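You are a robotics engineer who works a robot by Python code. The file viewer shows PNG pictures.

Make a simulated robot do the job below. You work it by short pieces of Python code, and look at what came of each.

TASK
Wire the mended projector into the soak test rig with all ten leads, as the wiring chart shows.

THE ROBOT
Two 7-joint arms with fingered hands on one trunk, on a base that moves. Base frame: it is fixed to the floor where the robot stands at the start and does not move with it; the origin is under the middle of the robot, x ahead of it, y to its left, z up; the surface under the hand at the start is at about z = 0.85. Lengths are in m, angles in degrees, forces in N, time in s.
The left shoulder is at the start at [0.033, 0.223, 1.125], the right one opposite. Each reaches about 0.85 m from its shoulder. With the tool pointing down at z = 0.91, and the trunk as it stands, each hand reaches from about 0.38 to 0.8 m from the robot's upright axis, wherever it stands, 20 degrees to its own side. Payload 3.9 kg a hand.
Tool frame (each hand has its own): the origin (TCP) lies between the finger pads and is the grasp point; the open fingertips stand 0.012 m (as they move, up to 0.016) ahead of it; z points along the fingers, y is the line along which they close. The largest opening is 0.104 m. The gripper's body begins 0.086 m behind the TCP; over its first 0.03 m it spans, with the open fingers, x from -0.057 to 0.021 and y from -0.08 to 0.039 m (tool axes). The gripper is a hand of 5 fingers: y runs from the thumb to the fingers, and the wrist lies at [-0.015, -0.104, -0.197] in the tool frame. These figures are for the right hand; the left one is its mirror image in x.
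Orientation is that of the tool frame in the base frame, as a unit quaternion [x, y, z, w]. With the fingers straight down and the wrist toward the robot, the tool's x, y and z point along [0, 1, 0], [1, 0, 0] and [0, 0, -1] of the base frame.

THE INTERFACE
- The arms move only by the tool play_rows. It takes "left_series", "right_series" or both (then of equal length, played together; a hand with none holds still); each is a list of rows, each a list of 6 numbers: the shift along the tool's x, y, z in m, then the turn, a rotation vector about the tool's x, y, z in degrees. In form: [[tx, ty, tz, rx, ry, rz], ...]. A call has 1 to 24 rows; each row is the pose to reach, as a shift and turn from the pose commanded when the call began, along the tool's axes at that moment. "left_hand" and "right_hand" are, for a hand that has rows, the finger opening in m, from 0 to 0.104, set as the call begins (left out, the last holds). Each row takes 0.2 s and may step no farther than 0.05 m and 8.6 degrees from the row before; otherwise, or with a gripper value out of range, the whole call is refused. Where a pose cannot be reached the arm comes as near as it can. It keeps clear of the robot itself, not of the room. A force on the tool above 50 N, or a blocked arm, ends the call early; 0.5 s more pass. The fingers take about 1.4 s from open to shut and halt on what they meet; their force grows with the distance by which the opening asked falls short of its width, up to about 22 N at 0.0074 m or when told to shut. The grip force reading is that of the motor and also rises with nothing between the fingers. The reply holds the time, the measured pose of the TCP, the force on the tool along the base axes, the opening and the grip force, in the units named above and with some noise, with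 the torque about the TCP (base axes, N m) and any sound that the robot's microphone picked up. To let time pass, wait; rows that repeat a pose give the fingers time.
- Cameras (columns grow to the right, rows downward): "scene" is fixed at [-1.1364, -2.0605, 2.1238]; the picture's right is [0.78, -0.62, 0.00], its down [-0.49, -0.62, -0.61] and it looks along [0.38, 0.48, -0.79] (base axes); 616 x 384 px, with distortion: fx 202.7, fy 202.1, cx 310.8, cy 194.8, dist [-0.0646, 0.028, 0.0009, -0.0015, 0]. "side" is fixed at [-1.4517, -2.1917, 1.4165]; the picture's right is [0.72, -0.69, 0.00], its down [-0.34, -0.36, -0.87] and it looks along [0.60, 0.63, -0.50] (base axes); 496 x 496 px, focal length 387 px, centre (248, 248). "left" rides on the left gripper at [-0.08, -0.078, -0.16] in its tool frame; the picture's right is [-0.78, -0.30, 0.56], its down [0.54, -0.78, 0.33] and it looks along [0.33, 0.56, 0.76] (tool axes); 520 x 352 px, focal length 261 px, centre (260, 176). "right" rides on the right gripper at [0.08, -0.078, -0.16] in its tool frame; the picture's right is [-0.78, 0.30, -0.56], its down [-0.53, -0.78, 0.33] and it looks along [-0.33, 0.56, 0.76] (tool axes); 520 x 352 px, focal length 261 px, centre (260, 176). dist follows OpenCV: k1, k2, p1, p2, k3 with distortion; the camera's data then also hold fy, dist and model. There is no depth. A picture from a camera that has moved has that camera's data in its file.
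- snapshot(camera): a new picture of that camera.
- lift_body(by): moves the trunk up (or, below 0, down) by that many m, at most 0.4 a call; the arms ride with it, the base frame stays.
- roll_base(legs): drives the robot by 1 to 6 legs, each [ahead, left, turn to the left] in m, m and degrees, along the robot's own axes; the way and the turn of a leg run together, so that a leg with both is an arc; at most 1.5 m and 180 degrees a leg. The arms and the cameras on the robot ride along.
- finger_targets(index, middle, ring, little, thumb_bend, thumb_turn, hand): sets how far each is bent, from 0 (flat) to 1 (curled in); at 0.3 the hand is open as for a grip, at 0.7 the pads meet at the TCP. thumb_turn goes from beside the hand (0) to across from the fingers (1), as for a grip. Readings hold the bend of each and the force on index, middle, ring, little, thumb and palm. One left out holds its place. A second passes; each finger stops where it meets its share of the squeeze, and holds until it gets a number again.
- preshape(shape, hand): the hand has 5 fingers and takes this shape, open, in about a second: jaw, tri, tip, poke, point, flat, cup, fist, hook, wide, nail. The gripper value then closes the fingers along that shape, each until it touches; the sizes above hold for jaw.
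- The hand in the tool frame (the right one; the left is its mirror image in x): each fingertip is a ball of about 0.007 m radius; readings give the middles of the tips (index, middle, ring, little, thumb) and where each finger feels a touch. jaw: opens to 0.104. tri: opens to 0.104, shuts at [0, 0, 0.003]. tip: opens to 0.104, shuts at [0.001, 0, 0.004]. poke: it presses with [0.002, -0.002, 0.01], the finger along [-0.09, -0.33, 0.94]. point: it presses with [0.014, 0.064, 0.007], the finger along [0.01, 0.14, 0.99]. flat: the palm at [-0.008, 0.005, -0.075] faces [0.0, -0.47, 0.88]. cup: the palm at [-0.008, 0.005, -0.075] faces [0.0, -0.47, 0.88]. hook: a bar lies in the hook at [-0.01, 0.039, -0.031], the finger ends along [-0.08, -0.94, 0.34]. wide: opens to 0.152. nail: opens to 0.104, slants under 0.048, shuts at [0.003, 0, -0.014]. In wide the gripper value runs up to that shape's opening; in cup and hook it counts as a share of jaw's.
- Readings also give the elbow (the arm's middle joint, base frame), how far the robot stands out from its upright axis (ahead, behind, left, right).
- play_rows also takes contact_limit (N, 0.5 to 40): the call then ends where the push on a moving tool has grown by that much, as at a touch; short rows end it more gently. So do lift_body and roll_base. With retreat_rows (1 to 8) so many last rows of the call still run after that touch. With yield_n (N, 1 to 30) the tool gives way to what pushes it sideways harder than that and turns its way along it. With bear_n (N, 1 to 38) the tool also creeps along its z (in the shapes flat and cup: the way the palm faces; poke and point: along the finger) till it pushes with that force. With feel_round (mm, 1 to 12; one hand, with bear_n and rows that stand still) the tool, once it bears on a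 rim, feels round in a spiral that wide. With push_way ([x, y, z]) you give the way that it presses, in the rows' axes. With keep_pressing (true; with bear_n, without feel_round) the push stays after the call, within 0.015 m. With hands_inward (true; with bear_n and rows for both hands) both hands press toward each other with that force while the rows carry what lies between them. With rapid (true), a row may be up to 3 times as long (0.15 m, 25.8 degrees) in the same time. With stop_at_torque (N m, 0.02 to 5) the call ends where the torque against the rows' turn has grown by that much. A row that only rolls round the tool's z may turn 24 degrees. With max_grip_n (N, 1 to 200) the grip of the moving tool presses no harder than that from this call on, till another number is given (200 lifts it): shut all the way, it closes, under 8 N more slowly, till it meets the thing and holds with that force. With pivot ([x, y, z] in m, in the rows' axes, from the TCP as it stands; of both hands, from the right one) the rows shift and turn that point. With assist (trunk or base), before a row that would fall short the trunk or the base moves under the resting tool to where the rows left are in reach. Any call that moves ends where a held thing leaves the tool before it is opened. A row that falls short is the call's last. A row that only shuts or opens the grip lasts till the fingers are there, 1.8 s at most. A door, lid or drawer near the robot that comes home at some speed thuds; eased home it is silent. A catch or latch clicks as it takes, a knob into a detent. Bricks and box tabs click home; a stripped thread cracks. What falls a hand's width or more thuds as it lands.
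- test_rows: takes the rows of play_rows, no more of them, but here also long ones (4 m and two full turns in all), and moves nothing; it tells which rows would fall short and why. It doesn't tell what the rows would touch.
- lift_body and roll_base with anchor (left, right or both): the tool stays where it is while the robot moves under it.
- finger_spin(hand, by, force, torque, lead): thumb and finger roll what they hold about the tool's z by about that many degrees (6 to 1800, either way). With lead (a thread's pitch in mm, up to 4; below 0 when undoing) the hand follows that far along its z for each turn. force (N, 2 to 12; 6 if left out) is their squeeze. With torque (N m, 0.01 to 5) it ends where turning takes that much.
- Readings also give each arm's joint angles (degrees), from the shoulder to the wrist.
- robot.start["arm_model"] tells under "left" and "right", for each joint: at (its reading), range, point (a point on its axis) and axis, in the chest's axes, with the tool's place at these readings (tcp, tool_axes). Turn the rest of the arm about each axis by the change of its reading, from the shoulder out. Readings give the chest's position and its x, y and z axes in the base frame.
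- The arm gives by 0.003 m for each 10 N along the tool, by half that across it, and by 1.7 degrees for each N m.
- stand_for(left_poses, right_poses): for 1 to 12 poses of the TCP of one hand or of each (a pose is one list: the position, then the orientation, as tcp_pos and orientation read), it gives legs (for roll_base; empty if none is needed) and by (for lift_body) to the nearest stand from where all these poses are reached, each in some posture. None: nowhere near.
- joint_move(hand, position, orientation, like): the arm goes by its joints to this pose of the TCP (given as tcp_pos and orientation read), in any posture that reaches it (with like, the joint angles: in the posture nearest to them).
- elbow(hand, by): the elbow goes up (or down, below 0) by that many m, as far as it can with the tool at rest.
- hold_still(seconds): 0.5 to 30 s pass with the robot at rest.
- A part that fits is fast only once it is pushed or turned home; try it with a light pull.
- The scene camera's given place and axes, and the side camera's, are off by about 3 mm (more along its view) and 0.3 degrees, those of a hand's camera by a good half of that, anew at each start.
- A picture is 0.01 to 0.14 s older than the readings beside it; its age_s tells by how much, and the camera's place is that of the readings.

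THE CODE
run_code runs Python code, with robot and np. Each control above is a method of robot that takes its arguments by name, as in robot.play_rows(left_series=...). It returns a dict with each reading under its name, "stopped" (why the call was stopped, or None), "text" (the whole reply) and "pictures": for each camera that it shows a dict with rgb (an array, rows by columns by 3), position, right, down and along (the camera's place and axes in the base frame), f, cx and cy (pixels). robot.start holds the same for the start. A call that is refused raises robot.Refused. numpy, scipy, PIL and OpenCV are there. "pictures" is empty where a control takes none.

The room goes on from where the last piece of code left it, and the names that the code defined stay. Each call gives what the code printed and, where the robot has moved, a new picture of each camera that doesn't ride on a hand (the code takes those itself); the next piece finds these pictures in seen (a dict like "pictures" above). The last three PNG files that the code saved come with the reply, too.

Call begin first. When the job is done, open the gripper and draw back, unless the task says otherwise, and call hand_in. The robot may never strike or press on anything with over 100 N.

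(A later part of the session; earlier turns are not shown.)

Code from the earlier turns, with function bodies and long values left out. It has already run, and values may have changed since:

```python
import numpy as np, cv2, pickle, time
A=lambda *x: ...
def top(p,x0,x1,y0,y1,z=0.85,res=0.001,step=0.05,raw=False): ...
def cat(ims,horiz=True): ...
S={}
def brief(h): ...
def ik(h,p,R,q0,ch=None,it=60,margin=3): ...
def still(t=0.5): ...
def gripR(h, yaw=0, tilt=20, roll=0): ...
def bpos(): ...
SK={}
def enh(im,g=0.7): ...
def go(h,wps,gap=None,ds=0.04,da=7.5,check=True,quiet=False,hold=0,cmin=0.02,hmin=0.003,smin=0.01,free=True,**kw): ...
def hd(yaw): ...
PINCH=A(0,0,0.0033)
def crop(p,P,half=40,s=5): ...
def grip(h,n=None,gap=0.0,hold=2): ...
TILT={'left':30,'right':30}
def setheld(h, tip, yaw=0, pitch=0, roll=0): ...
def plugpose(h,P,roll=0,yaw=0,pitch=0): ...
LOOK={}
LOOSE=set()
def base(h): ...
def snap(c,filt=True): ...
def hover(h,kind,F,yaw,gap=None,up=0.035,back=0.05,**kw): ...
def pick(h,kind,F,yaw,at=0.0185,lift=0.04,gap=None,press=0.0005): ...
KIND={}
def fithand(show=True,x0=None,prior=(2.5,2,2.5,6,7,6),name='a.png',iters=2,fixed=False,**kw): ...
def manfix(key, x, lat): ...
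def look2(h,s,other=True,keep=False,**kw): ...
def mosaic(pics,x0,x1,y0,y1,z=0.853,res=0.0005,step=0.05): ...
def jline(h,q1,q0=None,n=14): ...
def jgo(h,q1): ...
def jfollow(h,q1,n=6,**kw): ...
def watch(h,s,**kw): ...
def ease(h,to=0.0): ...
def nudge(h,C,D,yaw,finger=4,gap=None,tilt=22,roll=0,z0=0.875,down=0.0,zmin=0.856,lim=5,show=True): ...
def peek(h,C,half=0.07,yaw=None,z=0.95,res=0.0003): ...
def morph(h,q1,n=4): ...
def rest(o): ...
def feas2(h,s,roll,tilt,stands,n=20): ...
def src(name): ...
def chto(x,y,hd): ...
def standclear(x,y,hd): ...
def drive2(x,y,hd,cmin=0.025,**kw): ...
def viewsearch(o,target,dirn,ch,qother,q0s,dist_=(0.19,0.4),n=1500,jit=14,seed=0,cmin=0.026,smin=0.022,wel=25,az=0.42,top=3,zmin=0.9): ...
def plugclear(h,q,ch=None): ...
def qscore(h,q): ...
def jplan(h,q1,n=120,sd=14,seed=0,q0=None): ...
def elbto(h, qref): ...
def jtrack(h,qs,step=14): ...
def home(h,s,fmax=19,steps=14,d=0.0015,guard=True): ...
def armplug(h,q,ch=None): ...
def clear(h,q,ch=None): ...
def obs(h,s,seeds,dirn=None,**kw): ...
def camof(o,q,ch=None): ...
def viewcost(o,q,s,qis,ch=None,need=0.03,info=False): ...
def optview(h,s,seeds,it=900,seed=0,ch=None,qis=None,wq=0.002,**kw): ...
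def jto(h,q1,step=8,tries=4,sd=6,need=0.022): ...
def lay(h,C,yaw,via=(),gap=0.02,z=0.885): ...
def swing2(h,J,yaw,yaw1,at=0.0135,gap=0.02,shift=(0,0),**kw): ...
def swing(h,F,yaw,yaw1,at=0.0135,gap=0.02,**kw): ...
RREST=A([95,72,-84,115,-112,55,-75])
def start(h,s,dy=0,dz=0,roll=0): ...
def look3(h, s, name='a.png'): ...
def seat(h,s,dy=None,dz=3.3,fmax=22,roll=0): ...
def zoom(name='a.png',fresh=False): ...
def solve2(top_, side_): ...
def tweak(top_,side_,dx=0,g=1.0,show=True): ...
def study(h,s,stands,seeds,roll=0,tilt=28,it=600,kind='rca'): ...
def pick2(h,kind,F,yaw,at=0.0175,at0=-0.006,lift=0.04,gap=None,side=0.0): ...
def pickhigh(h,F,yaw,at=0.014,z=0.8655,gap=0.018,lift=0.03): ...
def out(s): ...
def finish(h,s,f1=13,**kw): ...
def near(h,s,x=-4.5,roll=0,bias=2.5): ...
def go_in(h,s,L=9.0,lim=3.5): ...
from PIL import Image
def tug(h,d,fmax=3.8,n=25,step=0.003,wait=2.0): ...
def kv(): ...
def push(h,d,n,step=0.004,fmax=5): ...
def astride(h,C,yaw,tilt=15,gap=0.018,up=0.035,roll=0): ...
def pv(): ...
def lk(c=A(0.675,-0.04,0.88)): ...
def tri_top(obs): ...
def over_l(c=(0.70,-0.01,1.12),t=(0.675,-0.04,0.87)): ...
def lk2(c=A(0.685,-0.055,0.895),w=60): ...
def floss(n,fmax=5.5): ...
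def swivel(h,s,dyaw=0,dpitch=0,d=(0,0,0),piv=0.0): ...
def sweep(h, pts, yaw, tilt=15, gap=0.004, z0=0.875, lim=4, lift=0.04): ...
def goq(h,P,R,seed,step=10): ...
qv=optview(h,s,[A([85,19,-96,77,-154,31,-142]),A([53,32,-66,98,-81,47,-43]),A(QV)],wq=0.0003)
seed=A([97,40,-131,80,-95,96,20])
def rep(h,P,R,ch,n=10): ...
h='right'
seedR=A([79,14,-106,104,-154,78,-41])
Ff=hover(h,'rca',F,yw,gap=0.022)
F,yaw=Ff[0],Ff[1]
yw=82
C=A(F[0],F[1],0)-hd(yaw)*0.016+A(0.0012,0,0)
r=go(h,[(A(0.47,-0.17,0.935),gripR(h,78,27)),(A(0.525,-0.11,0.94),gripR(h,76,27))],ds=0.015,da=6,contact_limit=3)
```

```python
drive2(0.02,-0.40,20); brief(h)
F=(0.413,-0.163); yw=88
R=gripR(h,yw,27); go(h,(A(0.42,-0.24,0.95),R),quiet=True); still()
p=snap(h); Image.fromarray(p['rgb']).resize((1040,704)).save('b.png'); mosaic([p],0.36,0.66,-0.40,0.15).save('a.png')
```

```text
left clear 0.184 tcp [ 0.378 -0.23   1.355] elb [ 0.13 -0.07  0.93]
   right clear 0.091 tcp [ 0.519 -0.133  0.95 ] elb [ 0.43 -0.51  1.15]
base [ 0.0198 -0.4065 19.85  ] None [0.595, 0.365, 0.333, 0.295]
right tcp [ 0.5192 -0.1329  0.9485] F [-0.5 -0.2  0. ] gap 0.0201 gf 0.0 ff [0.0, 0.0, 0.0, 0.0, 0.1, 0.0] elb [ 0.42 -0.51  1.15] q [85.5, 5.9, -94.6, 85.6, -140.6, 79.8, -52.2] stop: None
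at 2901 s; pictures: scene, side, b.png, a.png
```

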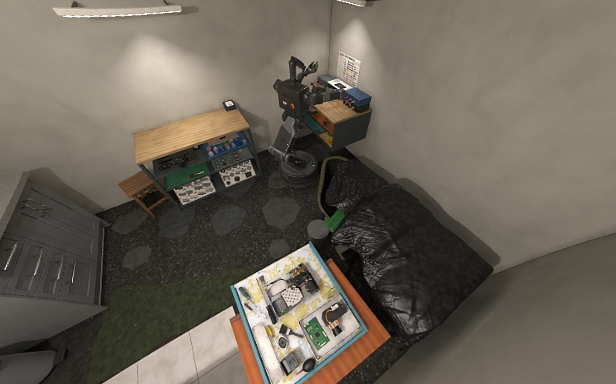

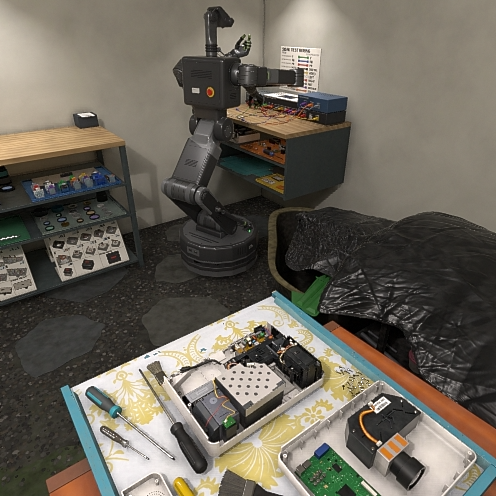

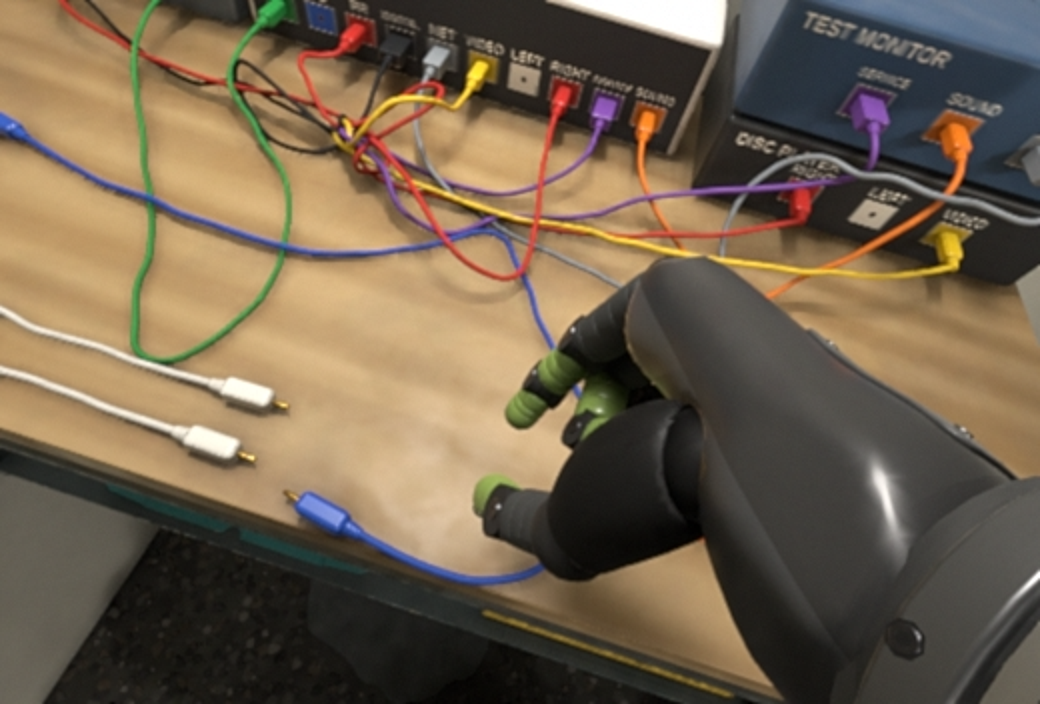

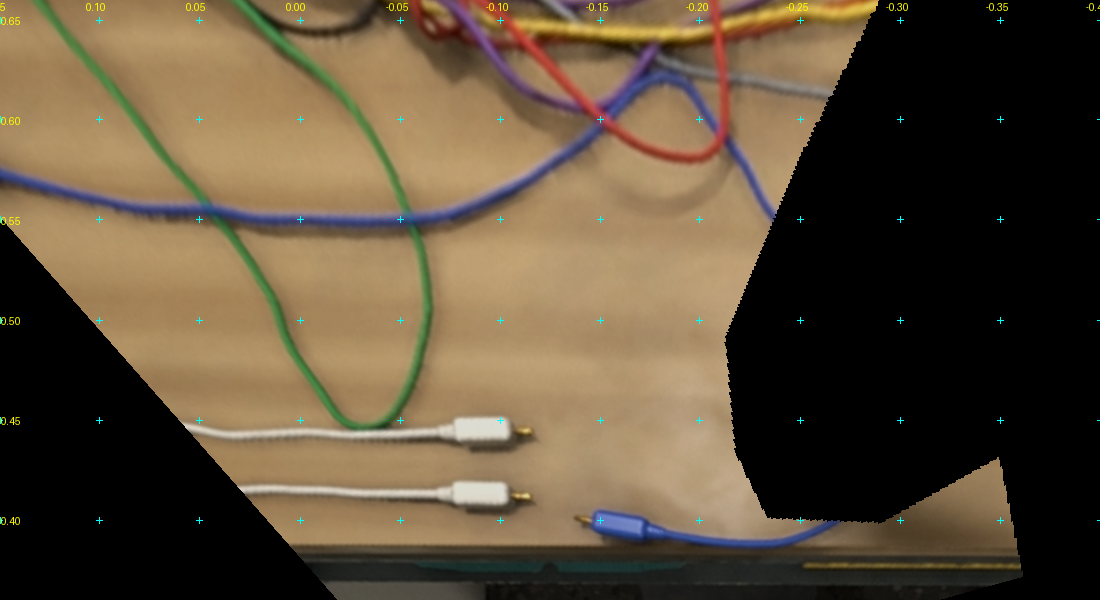

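```python
F=(0.399,-0.147); yw=81
print(np.round(ik(h,A(0.397,-0.164,0.8625),gripR(h,yw,27),seedR)[0]))
Ff=hover(h,'rca',F,yw,gap=0.022); p=snap(h); enh(top(p,0.36,0.46,-0.22,-0.09,z=0.8505,res=0.0002,step=0.01),0.8).save('b.png')
```

```text
[  77.    5. -104.  103. -152.   88.  -35.]
right tcp [ 0.3903 -0.1961  0.8975] F [-0.   1.   0.1] gap 0.0206 gf 0.1 ff [0.0, 0.0, 0.0, 0.1, 0.1, 0.0] elb [ 0.43 -0.54  1.11] q [79.4, 10.3, -101.8, 113.0, -150.2, 93.1, -35.2] stop: None
  plug front [ 0.3983 -0.1493  0.8561] yaw 78.9 score 208 []
at 2903 s; pictures: scene, side, a.png, b.png
```

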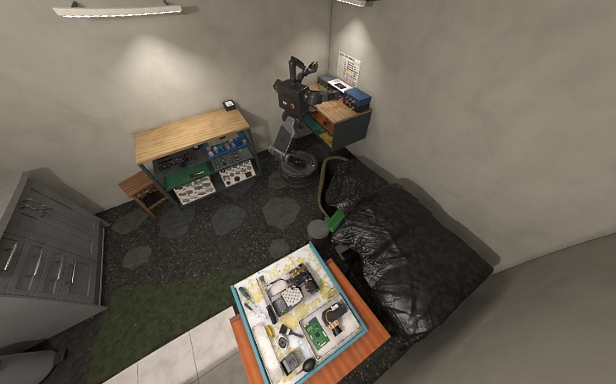

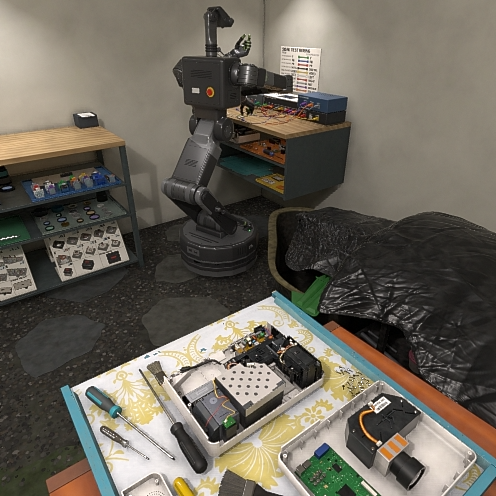

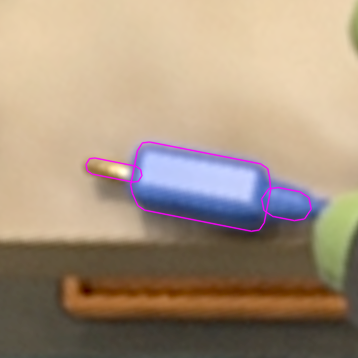

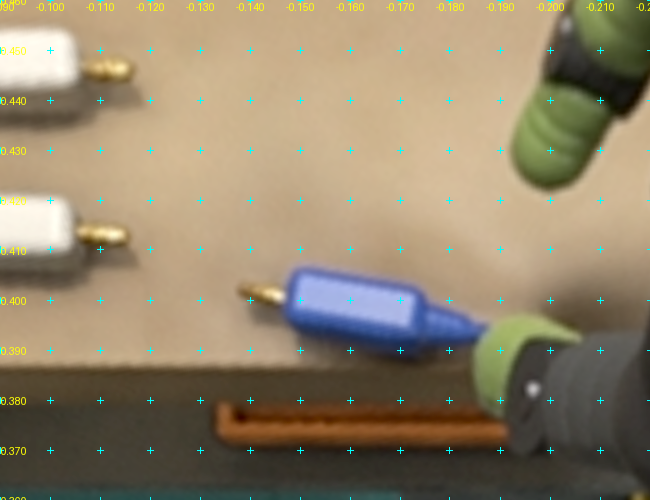

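```python
F,yaw=Ff[0],Ff[1]; yw=79
C=A(F[0],F[1],0)-hd(yaw)*0.016+A(0.001,0,0)
R=gripR(h,yw,27); G=C-R@PINCH; G[2]=0.8625
go(h,[(G+A(0,0,0.025),R),(G+A(0,0,0.008),R)],ds=0.008,quiet=True,contact_limit=4); still(); c0=snap(h); brief(h)
go(h,(G+A(0,0,0.0002),R),ds=0.001,contact_limit=2.5,check=False,quiet=True); still(); c1=snap(h); brief(h)
cat([crop(c,c['T'][0]+hd(yw)*0.008,40,5) for c in (c0,c1)]).save('a.png')
```

```text
right tcp [ 0.3964 -0.1657  0.871 ] F [-0.4 -0.6  0.3] gap 0.0206 gf 0.0 ff [0.0, 0.0, 0.0, 0.0, 0.0, 0.0] elb [ 0.42 -0.51  1.1 ] q [76.8, 4.9, -103.0, 103.8, -151.3, 91.1, -34.6] stop: None
right tcp [ 0.3959 -0.1654  0.8627] F [-0.1  0.1 -0.4] gap 0.0206 gf 0.1 ff [0.0, 0.1, 0.0, 0.1, 0.1, 0.0] elb [ 0.41 -0.51  1.09] q [76.0, 5.0, -103.9, 103.4, -152.6, 90.4, -33.8] stop: None
at 2908 s; pictures: scene, side, a.png
```

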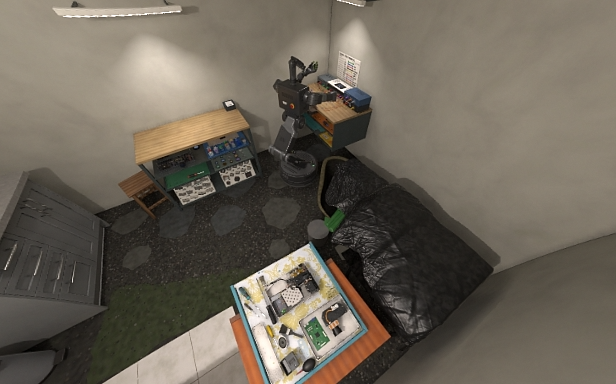

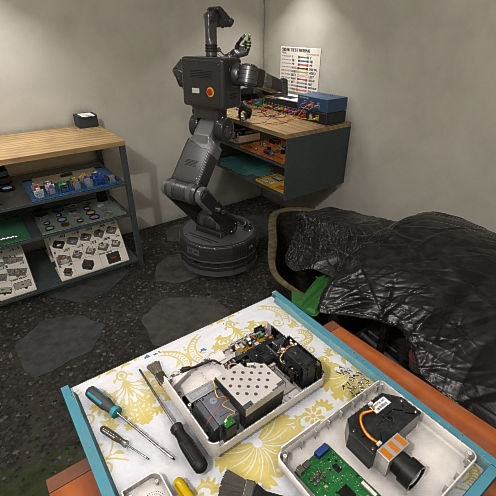

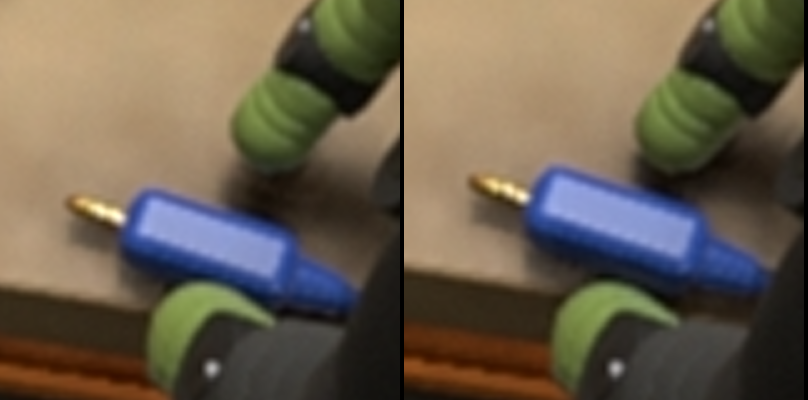

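```python
LOOSE.add(h); grip(h,6); grip(h,22); c1=snap(h); LOOSE.discard(h); ff=S[h+'_finger forces']
if ff[0]>3 and ff[4]>3:
    go(h,[(G+A(0.004,0,0.008),R),(G+A(0.03,0,0.035),R)],ds=0.006); still()
c2=snap(h); setheld(h,(29,1.5,-6.5),yaw=3); KIND[h]='rca'
cat([crop(c,c['T'][0]+hd(yw)*0.008,40,5) for c in (c1,c2)]).save('a.png'); brief(h)
```

```text
right tcp [ 0.3959 -0.1653  0.8627] F [ 0.4 -0.5  0. ] gap 0.0071 gf 5.6 ff [5.7, 0.1, 0.0, 0.0, 5.7, 0.0] elb [ 0.41 -0.51  1.09] q [76.0, 4.9, -103.9, 103.4, -152.6, 90.4, -33.8] stop: None
right tcp [ 0.3959 -0.1653  0.8627] F [-0.6 -0.1 -0.3] gap 0.0051 gf 22.1 ff [19.9, 0.1, 0.1, 0.1, 20.0, 0.0] elb [ 0.41 -0.51  1.09] q [76.0, 4.9, -103.9, 103.4, -152.6, 90.4, -33.8] stop: None
right tcp [ 0.4264 -0.1661  0.8973] F [ 0.2 -0.3  0.8] gap 0.005 gf 22.5 ff [20.0, 0.1, 0.0, 0.0, 19.9, 0.0] elb [ 0.43 -0.52  1.12] q [80.1, 7.6, -100.6, 103.1, -148.4, 88.6, -38.2] stop: None
right tcp [ 0.4264 -0.1661  0.8975] F [ 0.1 -0.7  0.1] gap 0.005 gf 22.0 ff [20.0, 0.1, 0.0, 0.1, 20.0, 0.1] elb [ 0.43 -0.52  1.12] q [80.1, 7.6, -100.6, 103.1, -148.4, 88.6, -38.1] stop: None
at 2913 s; pictures: scene, side, a.png
```

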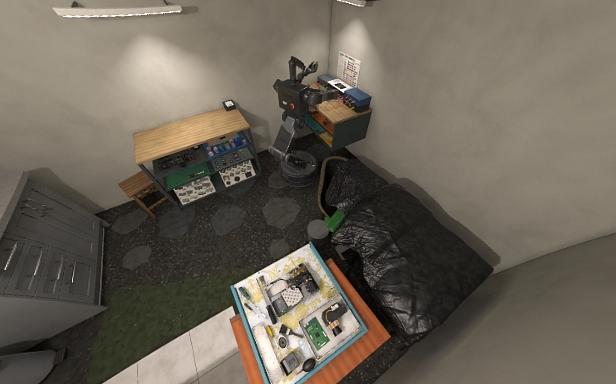

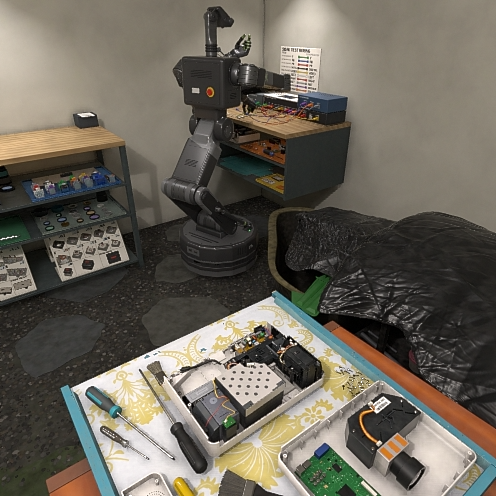

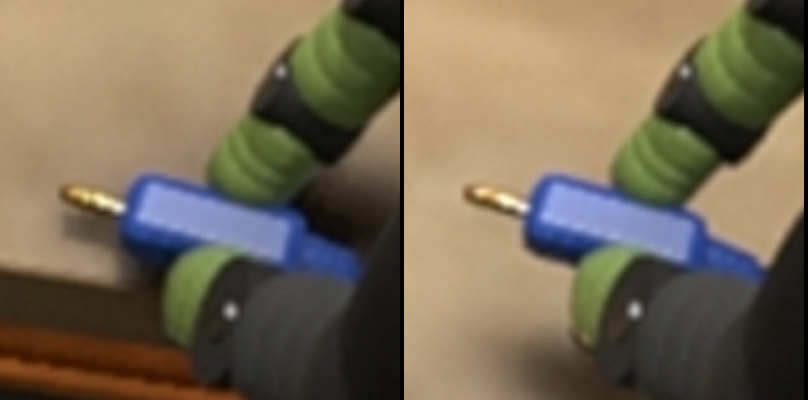

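```python
r=go(h,[(A(0.47,-0.15,0.925),gripR(h,78,27)),(A(0.50,-0.11,0.925),gripR(h,78,27))],ds=0.012,da=6,contact_limit=3); still(); brief(h)
if not r['stopped']:
    drive2(0.035,-0.14,20,contact_limit=4); brief(h)
    p=snap(h); Image.fromarray(p['rgb']).resize((1040,704)).save('b.png')
```

```text
right tcp [ 0.5001 -0.1106  0.9261] F [-0.5  0.2  0.8] gap 0.0049 gf 21.9 ff [21.4, 0.0, 0.0, 0.0, 21.5, 0.0] elb [ 0.42 -0.49  1.14] q [83.6, 1.6, -96.7, 82.3, -142.3, 78.8, -49.6] stop: None
right tcp [ 0.5    -0.1107  0.9263] F [ 0.3  0.  -0.2] gap 0.0049 gf 22.2 ff [21.4, 0.0, 0.1, 0.1, 21.5, 0.0] elb [ 0.42 -0.49  1.14] q [83.6, 1.6, -96.7, 82.4, -142.3, 78.8, -49.6] stop: None
   left clear 0.093 tcp [0.391 0.037 1.354] elb [0.14 0.19 0.93]
   right clear 0.067 tcp [0.513 0.158 0.926] elb [ 0.43 -0.22  1.14]
base [ 0.0397 -0.1392 19.85  ] None [0.578, 0.365, 0.334, 0.28]
right tcp [0.5161 0.1542 0.9259] F [-0.1 -0.2 -1.1] gap 0.0049 gf 22.1 ff [21.1, 0.0, 0.0, 0.0, 21.0, 0.0] elb [ 0.43 -0.22  1.14] q [83.6, 1.5, -96.7, 82.3, -142.3, 78.8, -49.6] stop: None
at 2925 s; pictures: scene, side, b.png
```

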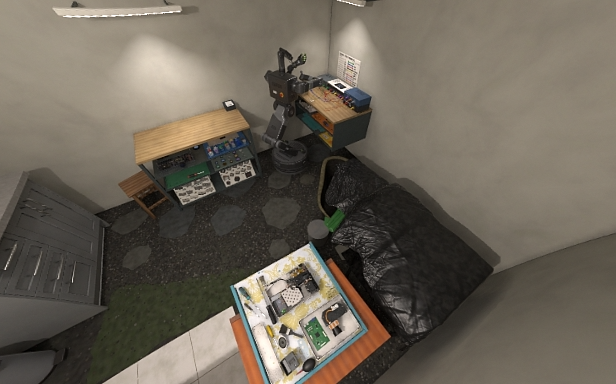

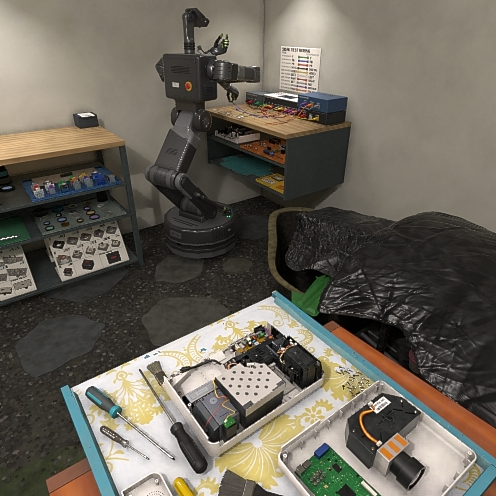

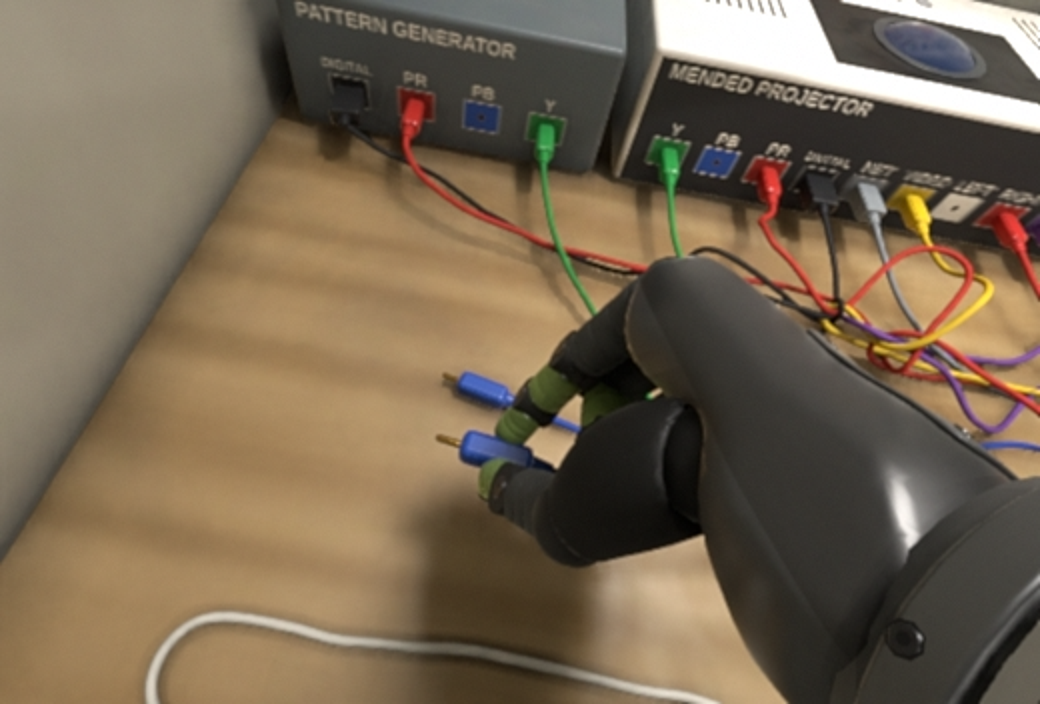

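```python
lay(h,(0.52,0.17),78).save('a.png')
go(h,(A(0.52,0.10,0.96),gripR(h,78,27)),quiet=True)
drive2(0.02,-0.40,20); still()
p=snap(h); Image.fromarray(p['rgb']).resize((1040,704)).save('b.png'); brief(h)
```

```text
right tcp [0.5193 0.1696 0.8854] F [0.5 0.4 0. ] gap 0.0049 gf 22.0 ff [21.1, 0.0, 0.0, 0.1, 21.1, 0.0] elb [ 0.42 -0.2   1.11] q [78.9, -2.0, -98.1, 74.6, -146.0, 74.6, -49.9] stop: None
  >> stopped in row 9 (right hand): the force on the tool changed by as much as was asked; the commanded pose now lies on the row's line, as far along as the tool got
right tcp [0.5196 0.1692 0.8624] F [-0.1 -0.8  1.1] gap 0.0049 gf 22.2 ff [20.5, 0.1, 0.0, 0.0, 20.5, 0.1] elb [ 0.41 -0.2   1.11] q [77.0, -2.7, -99.8, 72.5, -147.8, 73.0, -48.9] stop: stopped in row 9 (right hand): the force on the tool changed by as much as was asked; the commanded pose now lies on the row's line, as far along as the tool got
right tcp [0.5204 0.169  0.8614] F [-0.4 -0.   0.3] gap 0.0189 gf 6.8 ff [8.8, 0.0, 0.0, 0.0, 8.9, 0.1] elb [ 0.41 -0.2   1.11] q [77.0, -2.7, -99.9, 72.5, -147.9, 73.0, -48.9] stop: None
  >> stopped in row 3 (right hand): the held thing left the tool; the commanded pose is now the measured one
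right tcp [0.5193 0.1698 0.8709] F [-0.2  0.8  0.7] gap 0.0187 gf 0.1 ff [0.0, 0.0, 0.1, 0.1, 0.1, 0.0] elb [ 0.41 -0.21  1.1 ] q [76.7, -2.2, -97.5, 73.4, -148.0, 74.2, -50.5] stop: stopped in row 3 (right hand): the held thing left the tool; the commanded pose is now the measured one
   left clear 0.181 tcp [ 0.37  -0.226  1.354] elb [ 0.12 -0.07  0.93]
   right clear 0.102 tcp [ 0.497 -0.159  0.961] elb [ 0.43 -0.54  1.15]
base [ 0.0153 -0.3996 19.45  ] None [0.571, 0.365, 0.334, 0.323]
right tcp [ 0.498  -0.1627  0.9609] F [-0.8  0.4 -0.2] gap 0.0188 gf 0.0 ff [0.0, 0.0, 0.0, 0.1, 0.0, 0.1] elb [ 0.43 -0.54  1.15] q [85.3, 11.5, -92.8, 95.4, -141.3, 83.9, -50.9] stop: None
at 2939 s; pictures: scene, side, a.png, b.png
```

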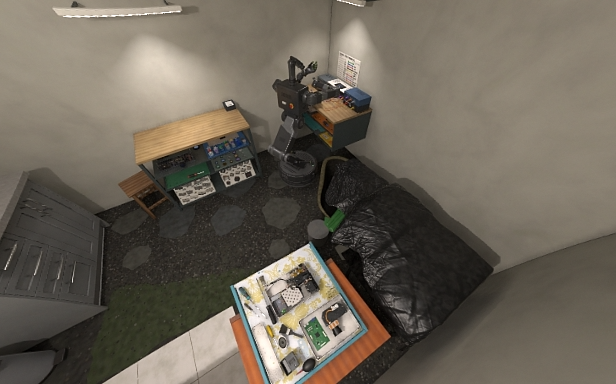

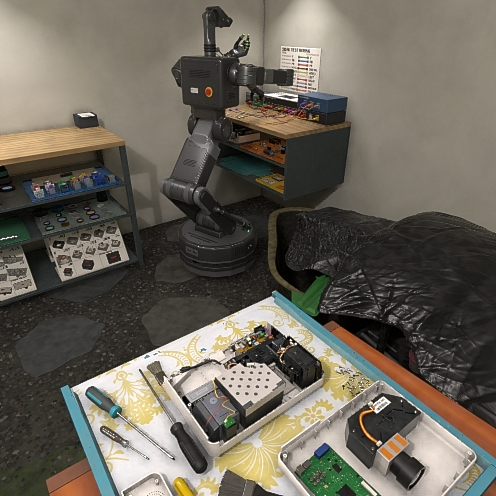

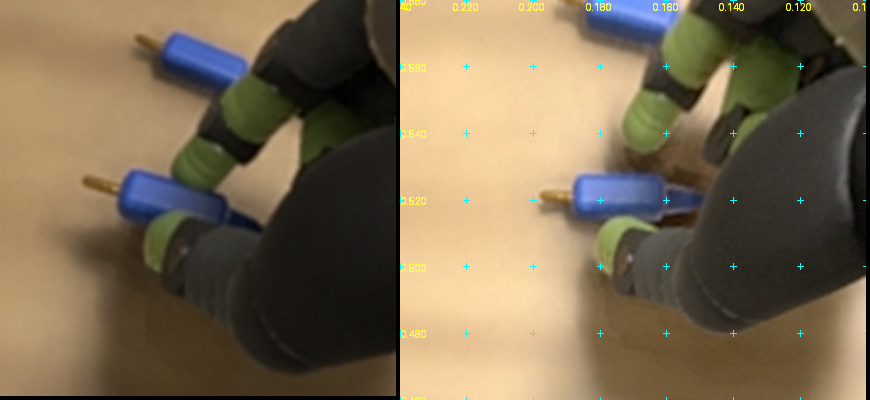

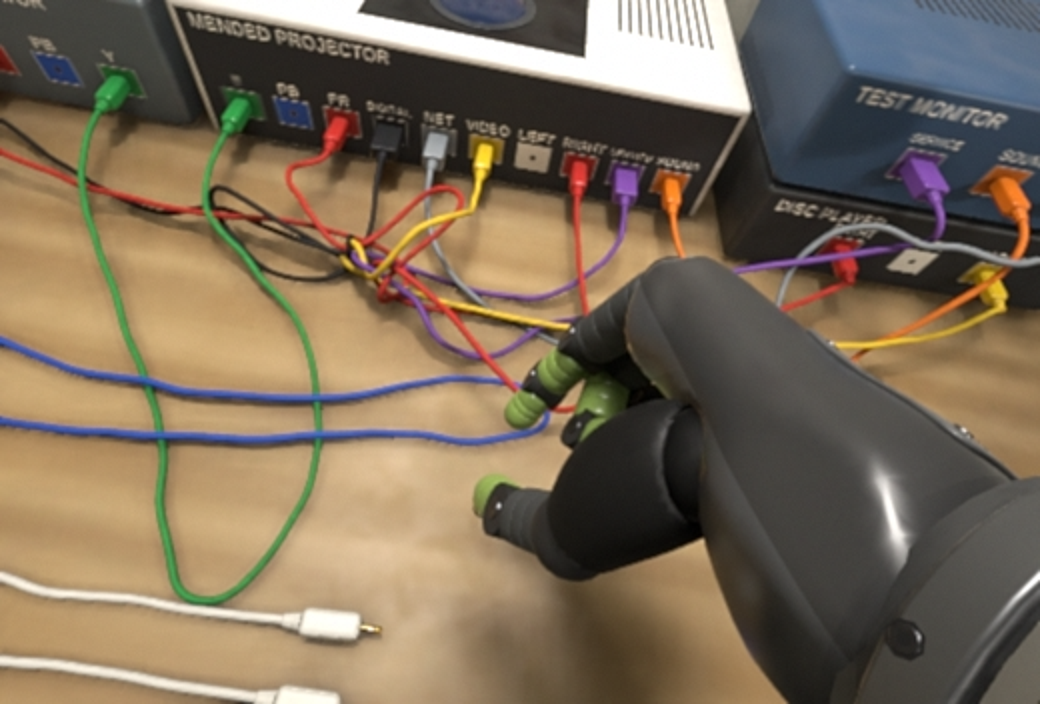

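```python
go(h,(A(0.50,-0.25,1.02),gripR(h,70,27)),quiet=True)
jto('right',A(RREST),step=10); drive2(0.235,-0.40,20)
h='left'; TILT[h]=27; F=(0.580,0.182); yw=76
R=gripR(h,yw,27); P=A(F[0],F[1],0.8625+0.075)-hd(yw)*0.05
goq(h,P,R,seed); brief(h)
Ff=hover(h,'rca',F,yw,gap=0.022); Image.fromarray(snap(h)['rgb']).resize((1040,704)).save('b.png')
```

```text
via [  93.   48.  -86.  113. -124.   75.  -61.] score 0.049 cap 0.042
right tcp [ 0.5931 -0.4673  1.0987] F [0.7 0.2 1. ] gap 0.0188 gf 0.0 ff [0.1, 0.0, 0.0, 0.0, 0.1, 0.0] elb [ 0.33 -0.85  1.2 ] q [92.7, 72.1, -81.1, 115.7, -112.5, 56.1, -74.7] stop: None
   left clear 0.026 tcp [ 0.588 -0.226  1.354] elb [ 0.34 -0.07  0.93]
   right clear 0.076 tcp [ 0.812 -0.463  1.099] elb [ 0.55 -0.85  1.19]
base [ 0.2409 -0.3983 20.15  ] None [0.554, 0.365, 0.332, 0.6]
target [ 105.   34. -128.   80.  -92.  103.   15.] 0.0 12
  via [  90.   19.  -77.  104. -101.   66.   -8.] score 0.032 cap 0.025
left tcp [0.5684 0.1351 0.942 ] F [-0.   0.3 -0.5] gap 0.0189 gf 0.0 ff [0.0, 0.0, 0.0, 0.0, 0.2, 0.0] elb [0.37 0.08 1.24] q [103.2, 35.6, -124.9, 79.9, -93.9, 105.0, 14.6] stop: None
left tcp [0.5684 0.134  0.9363] F [0.5 0.8 0.2] gap 0.0189 gf 0.0 ff [0.0, 0.0, 0.0, 0.0, 0.1, 0.2] elb [0.38 0.07 1.24] q [102.7, 35.3, -124.9, 79.7, -94.0, 104.7, 14.9] stop: None
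left tcp [0.5681 0.1344 0.8981] F [-0.   0.4  0.2] gap 0.0217 gf 0.1 ff [0.0, 0.1, 0.1, 0.0, 0.0, 0.0] elb [0.39 0.07 1.22] q [100.0, 32.5, -129.8, 77.2, -92.6, 98.6, 16.6] stop: None
  plug front [0.5799 0.1823 0.8561] yaw 74.7 score 191 []
at 2975 s; pictures: scene, side, a.png, b.png
```

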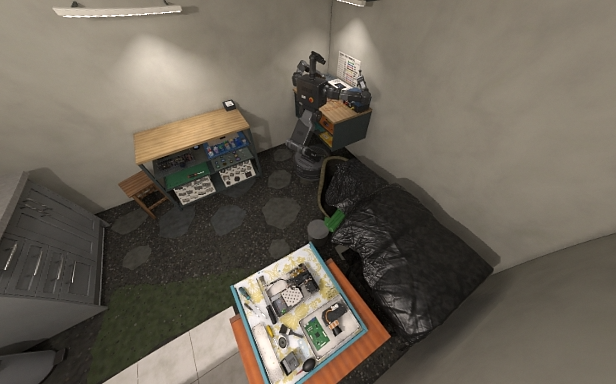

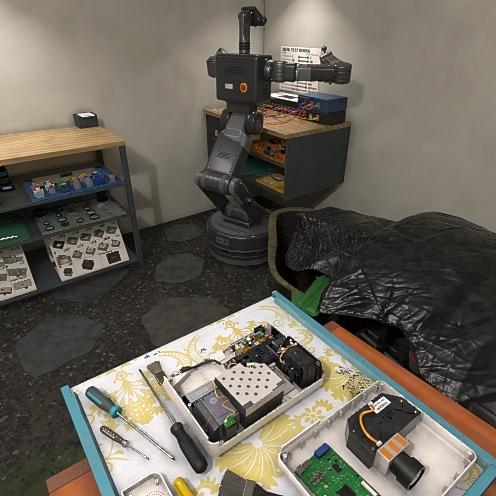

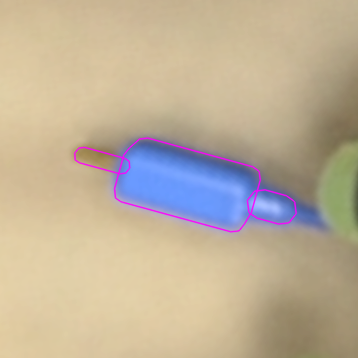

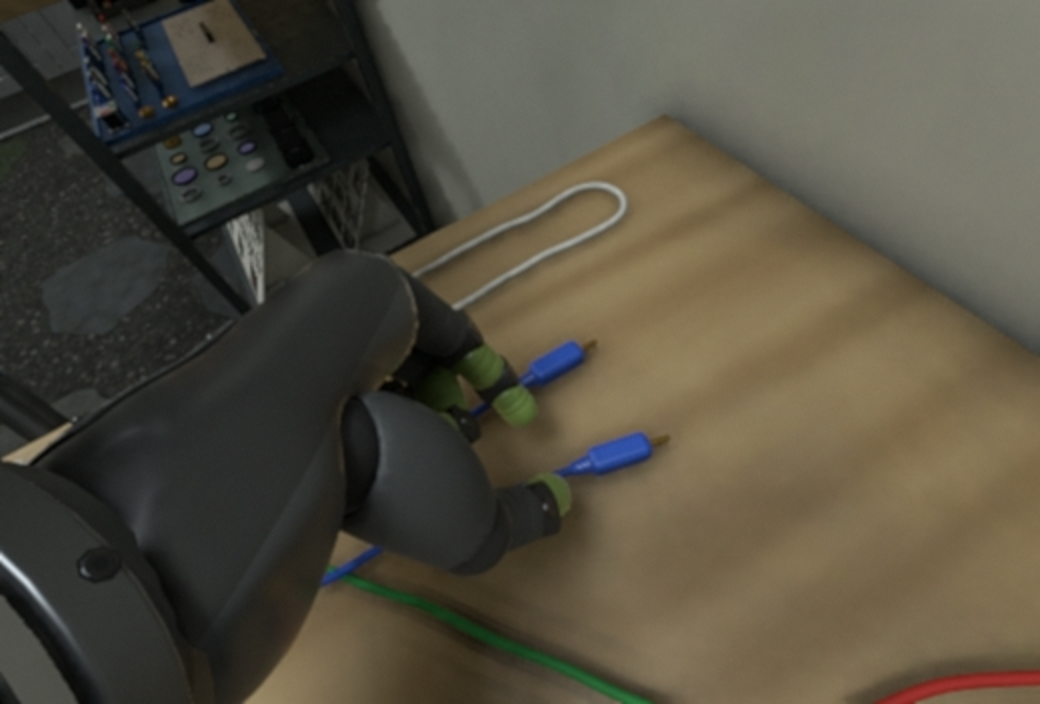

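```python
F,yaw=Ff[0],Ff[1]; yw=75
C=A(F[0],F[1],0)-hd(yaw)*0.017
pick(h,'rca',C+hd(yw)*0.017,yw,at=0.017,gap=0.022,press=0.0005,lift=0.04).save('a.png')
setheld(h,(30,-1.5,-5),yaw=-1); s='P_PB'; LOOK.clear()
qis=[ik(h,*plugpose(h,SK[s]+A(x,0,0)),A([96,28,-124,78,-127,69,-28]))[0] for x in (-0.015,0.012)]
print([q.round() for q in qis],[plugclear(h,q) for q in qis])
qv3=optview(h,s,[qv],qis=qis); print(qv3.round())
```

```text
>> stopped in row 10 (left hand): the force on the tool changed by as much as was asked; the commanded pose now lies on the row's line, as far along as the tool got
left tcp [0.5764 0.1648 0.8618] F [ 0.7 -0.3  0.6] gap 0.0224 gf 0.1 ff [0.0, 0.1, 0.0, 0.0, 0.2, 0.0] elb [0.39 0.07 1.19] q [94.3, 32.2, -128.6, 68.9, -96.6, 94.7, 11.0] stop: stopped in row 10 (left hand): the force on the tool changed by as much as was asked; the commanded pose now lies on the row's line, as far along as the tool got
left tcp [0.5756 0.1647 0.8617] F [ 1.  -0.5  2.7] gap 0.0082 gf 5.8 ff [5.6, 0.0, 0.0, 0.0, 7.6, 0.0] elb [0.39 0.07 1.19] q [94.2, 32.3, -128.6, 69.0, -96.6, 94.6, 11.1] stop: None
left tcp [0.5749 0.1652 0.8622] F [0.9 0.4 1.4] gap 0.0064 gf 10.0 ff [10.5, 0.0, 0.1, 0.0, 12.6, 0.0] elb [0.39 0.07 1.19] q [94.2, 32.3, -128.7, 69.0, -96.6, 94.6, 11.1] stop: None
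left tcp [0.5738 0.1643 0.9034] F [ 0.7 -0.8  0.9] gap 0.0064 gf 9.5 ff [10.3, 0.0, 0.1, 0.1, 10.5, 0.1] elb [0.38 0.07 1.22] q [99.2, 34.3, -127.9, 73.0, -95.9, 98.5, 10.5] stop: None
[array([  98.,   29., -125.,   89., -130.,   72.,  -23.]), array([  96.,   26., -124.,   81., -128.,   70.,  -27.])] [np.float64(0.009993654831229761), np.float64(0.009149538100217574)]
   cost 6.91 pen 0.00 D 0.30 el 19 az 20 uv [63. 45.] cl [0.046 0.062 0.033 0.036 0.055] q [  51.   18.  -76.  100. -127.   23.   11.] cam [ 0.668 -0.242  0.98 ]
[  51.   18.  -76.  100. -127.   23.   11.]
at 2986 s; pictures: scene, side, a.png
```

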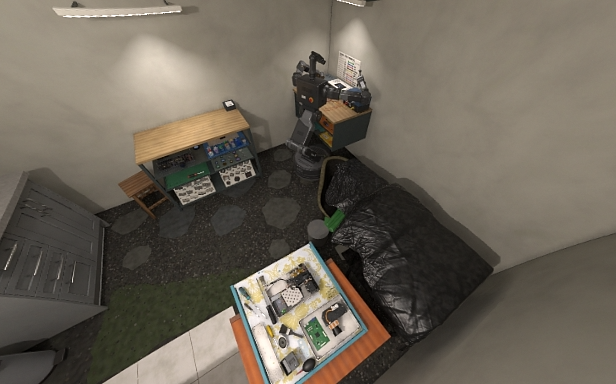

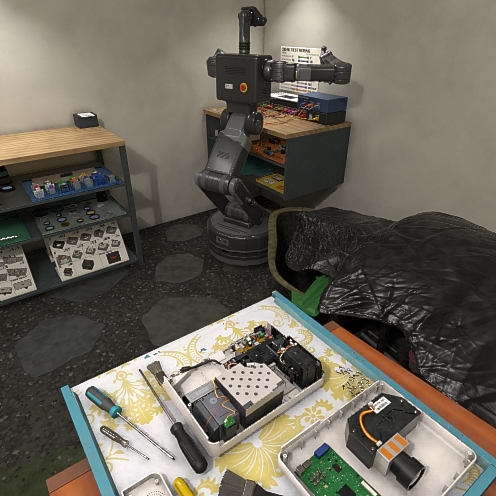

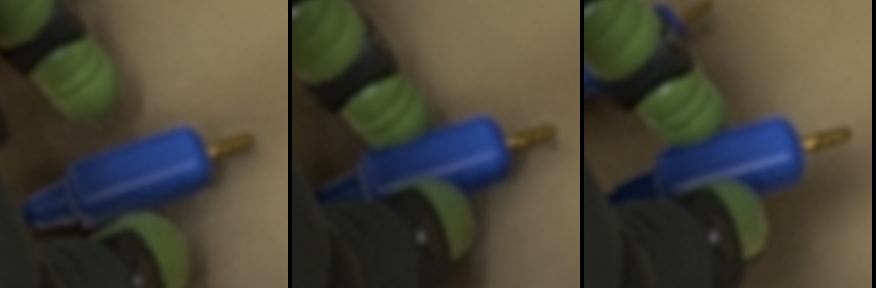

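```python
w=[(A(0.595,0.145,0.92),gripR(h,62,27)),(A(0.64,0.09,0.925),gripR(h,30,27)),(A(0.69,0.04,0.925),gripR(h,5,27)),plugpose(h,SK[s]+A(-0.02,0,0.025))]
r=go(h,w,ds=0.012,da=6,contact_limit=4); still(); brief(h)
if not r['stopped']:
    jto('right',qv3,step=10)
cat([Image.fromarray(snap(k)['rgb']).resize((910,616),Image.LANCZOS) for k in('left','right')]).save('a.png')
```

```text
left tcp [0.7242 0.0264 0.9131] F [-0.4  0.8  0.1] gap 0.0063 gf 10.0 ff [10.2, 0.0, 0.1, 0.0, 10.2, 0.0] elb [0.39 0.06 1.23] q [101.3, 31.3, -124.1, 91.7, -128.1, 73.6, -25.1] stop: None
left tcp [0.724  0.0265 0.9131] F [-0.5 -0.4  0.2] gap 0.0062 gf 9.6 ff [10.3, 0.1, 0.0, 0.0, 10.3, 0.1] elb [0.39 0.06 1.23] q [101.3, 31.3, -124.1, 91.8, -128.2, 73.6, -25.0] stop: None
  via [  82.   44.  -83.  108. -132.   32.  -15.] score 0.027 cap 0.028
right tcp [ 0.5779 -0.0678  0.9761] F [-0.4 -0.1 -0.5] gap 0.0188 gf 0.1 ff [0.0, 0.0, 0.0, 0.1, 0.0, 0.1] elb [ 0.59 -0.59  0.99] q [50.9, 17.2, -75.3, 99.7, -126.4, 23.4, 10.1] stop: None
at 3011 s; pictures: scene, side, a.png
```

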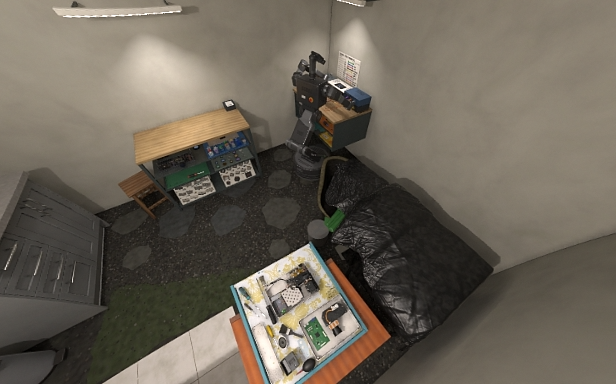

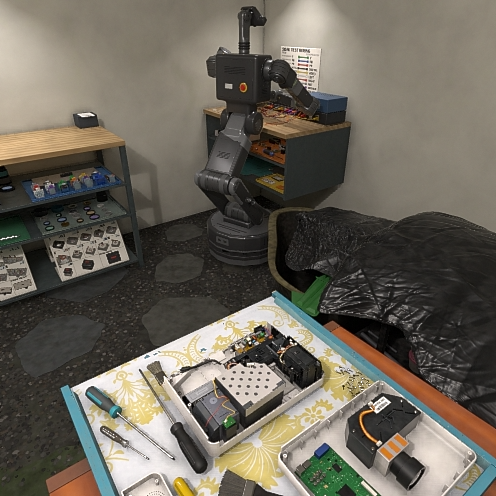

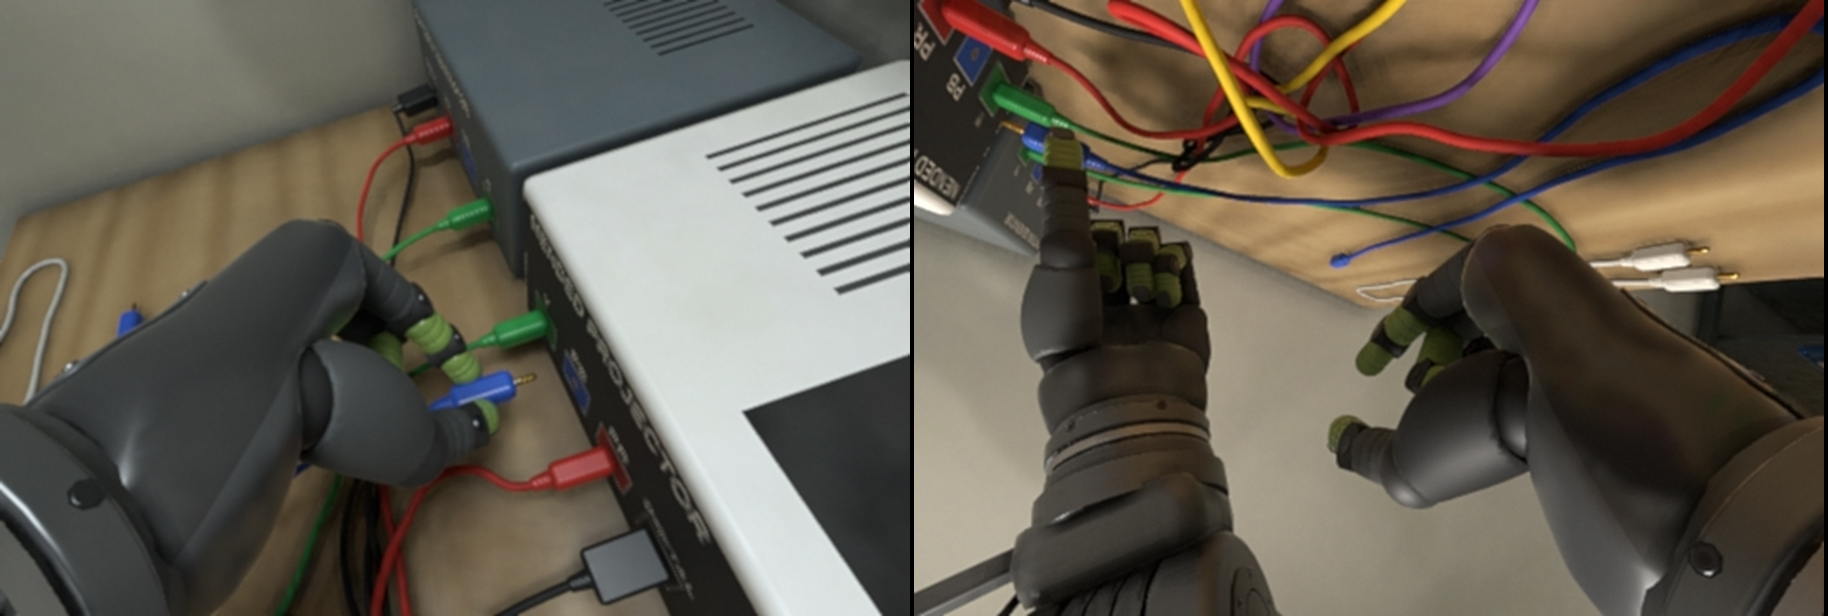

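```python
r=go(h,[plugpose(h,SK[s]+A(-0.015,0,0.012)),plugpose(h,SK[s]+A(-0.015,0,0))],ds=0.004,contact_limit=3); still()
look2(h,s,prior=(2.5,2,2.5,3,10,8))
```

```text
left tcp [0.7273 0.0287 0.8871] F [ 0.3 -0.4 -0.7] gap 0.0054 gf 9.9 ff [9.5, 0.1, 0.1, 0.1, 9.3, 0.0] elb [0.41 0.05 1.21] q [97.6, 29.6, -124.8, 88.8, -130.7, 72.0, -23.1] stop: None
  fix left [-2.  -0.  -0.2] ['PB']
  no fix right
  fit [ 2.6 -1.4  0.9  0.  -1.6  0.9] tip [-15.1  -0.4  -0.5] yaw 0.9 pitch -1.6 roll 0.3
at 3014 s; pictures: scene, side, a.png
```

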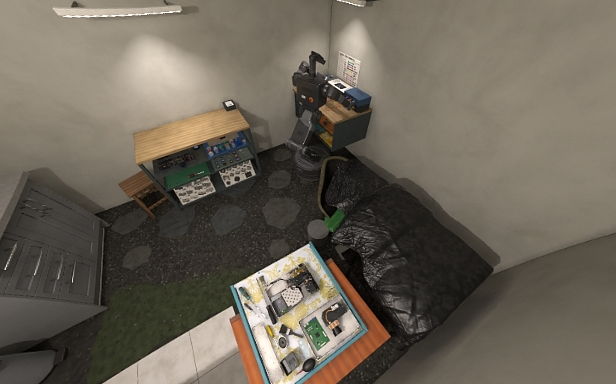

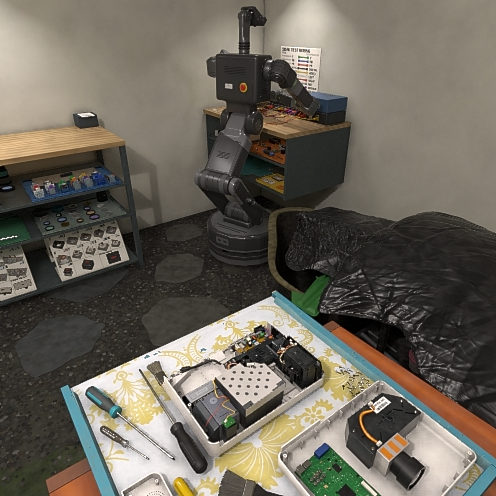

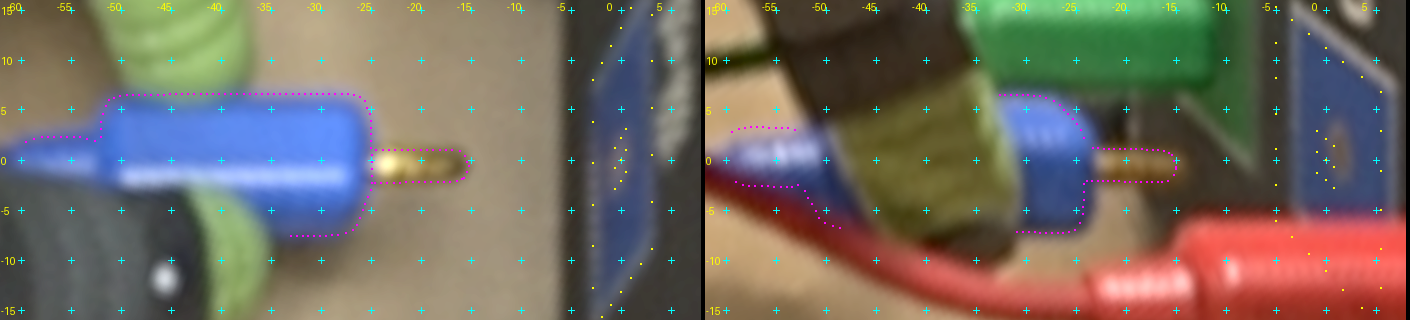

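```python
manfix('a',1.6,0.8); fithand(prior=(2.5,2,2.5,3,10,8),name='b.png'); near(h,s,x=-5)
```

```text
fit [ 2.2 -0.9 -0.1  0.3 -1.6  0.7] tip [-15.5   0.   -1.5] yaw 0.7 pitch -1.6 roll 0.5
  in grip [32.1 -2.1 -5.7] off [-2.2  0.2 -0.5]
  fit [ 0.4 -0.3  0.6 -0.3  1.9  0. ] tip [-4.7 -0.6  1.5] yaw 2.5 pitch 2.0 roll -0.5
at 3016 s; pictures: scene, side, b.png, a.png
```

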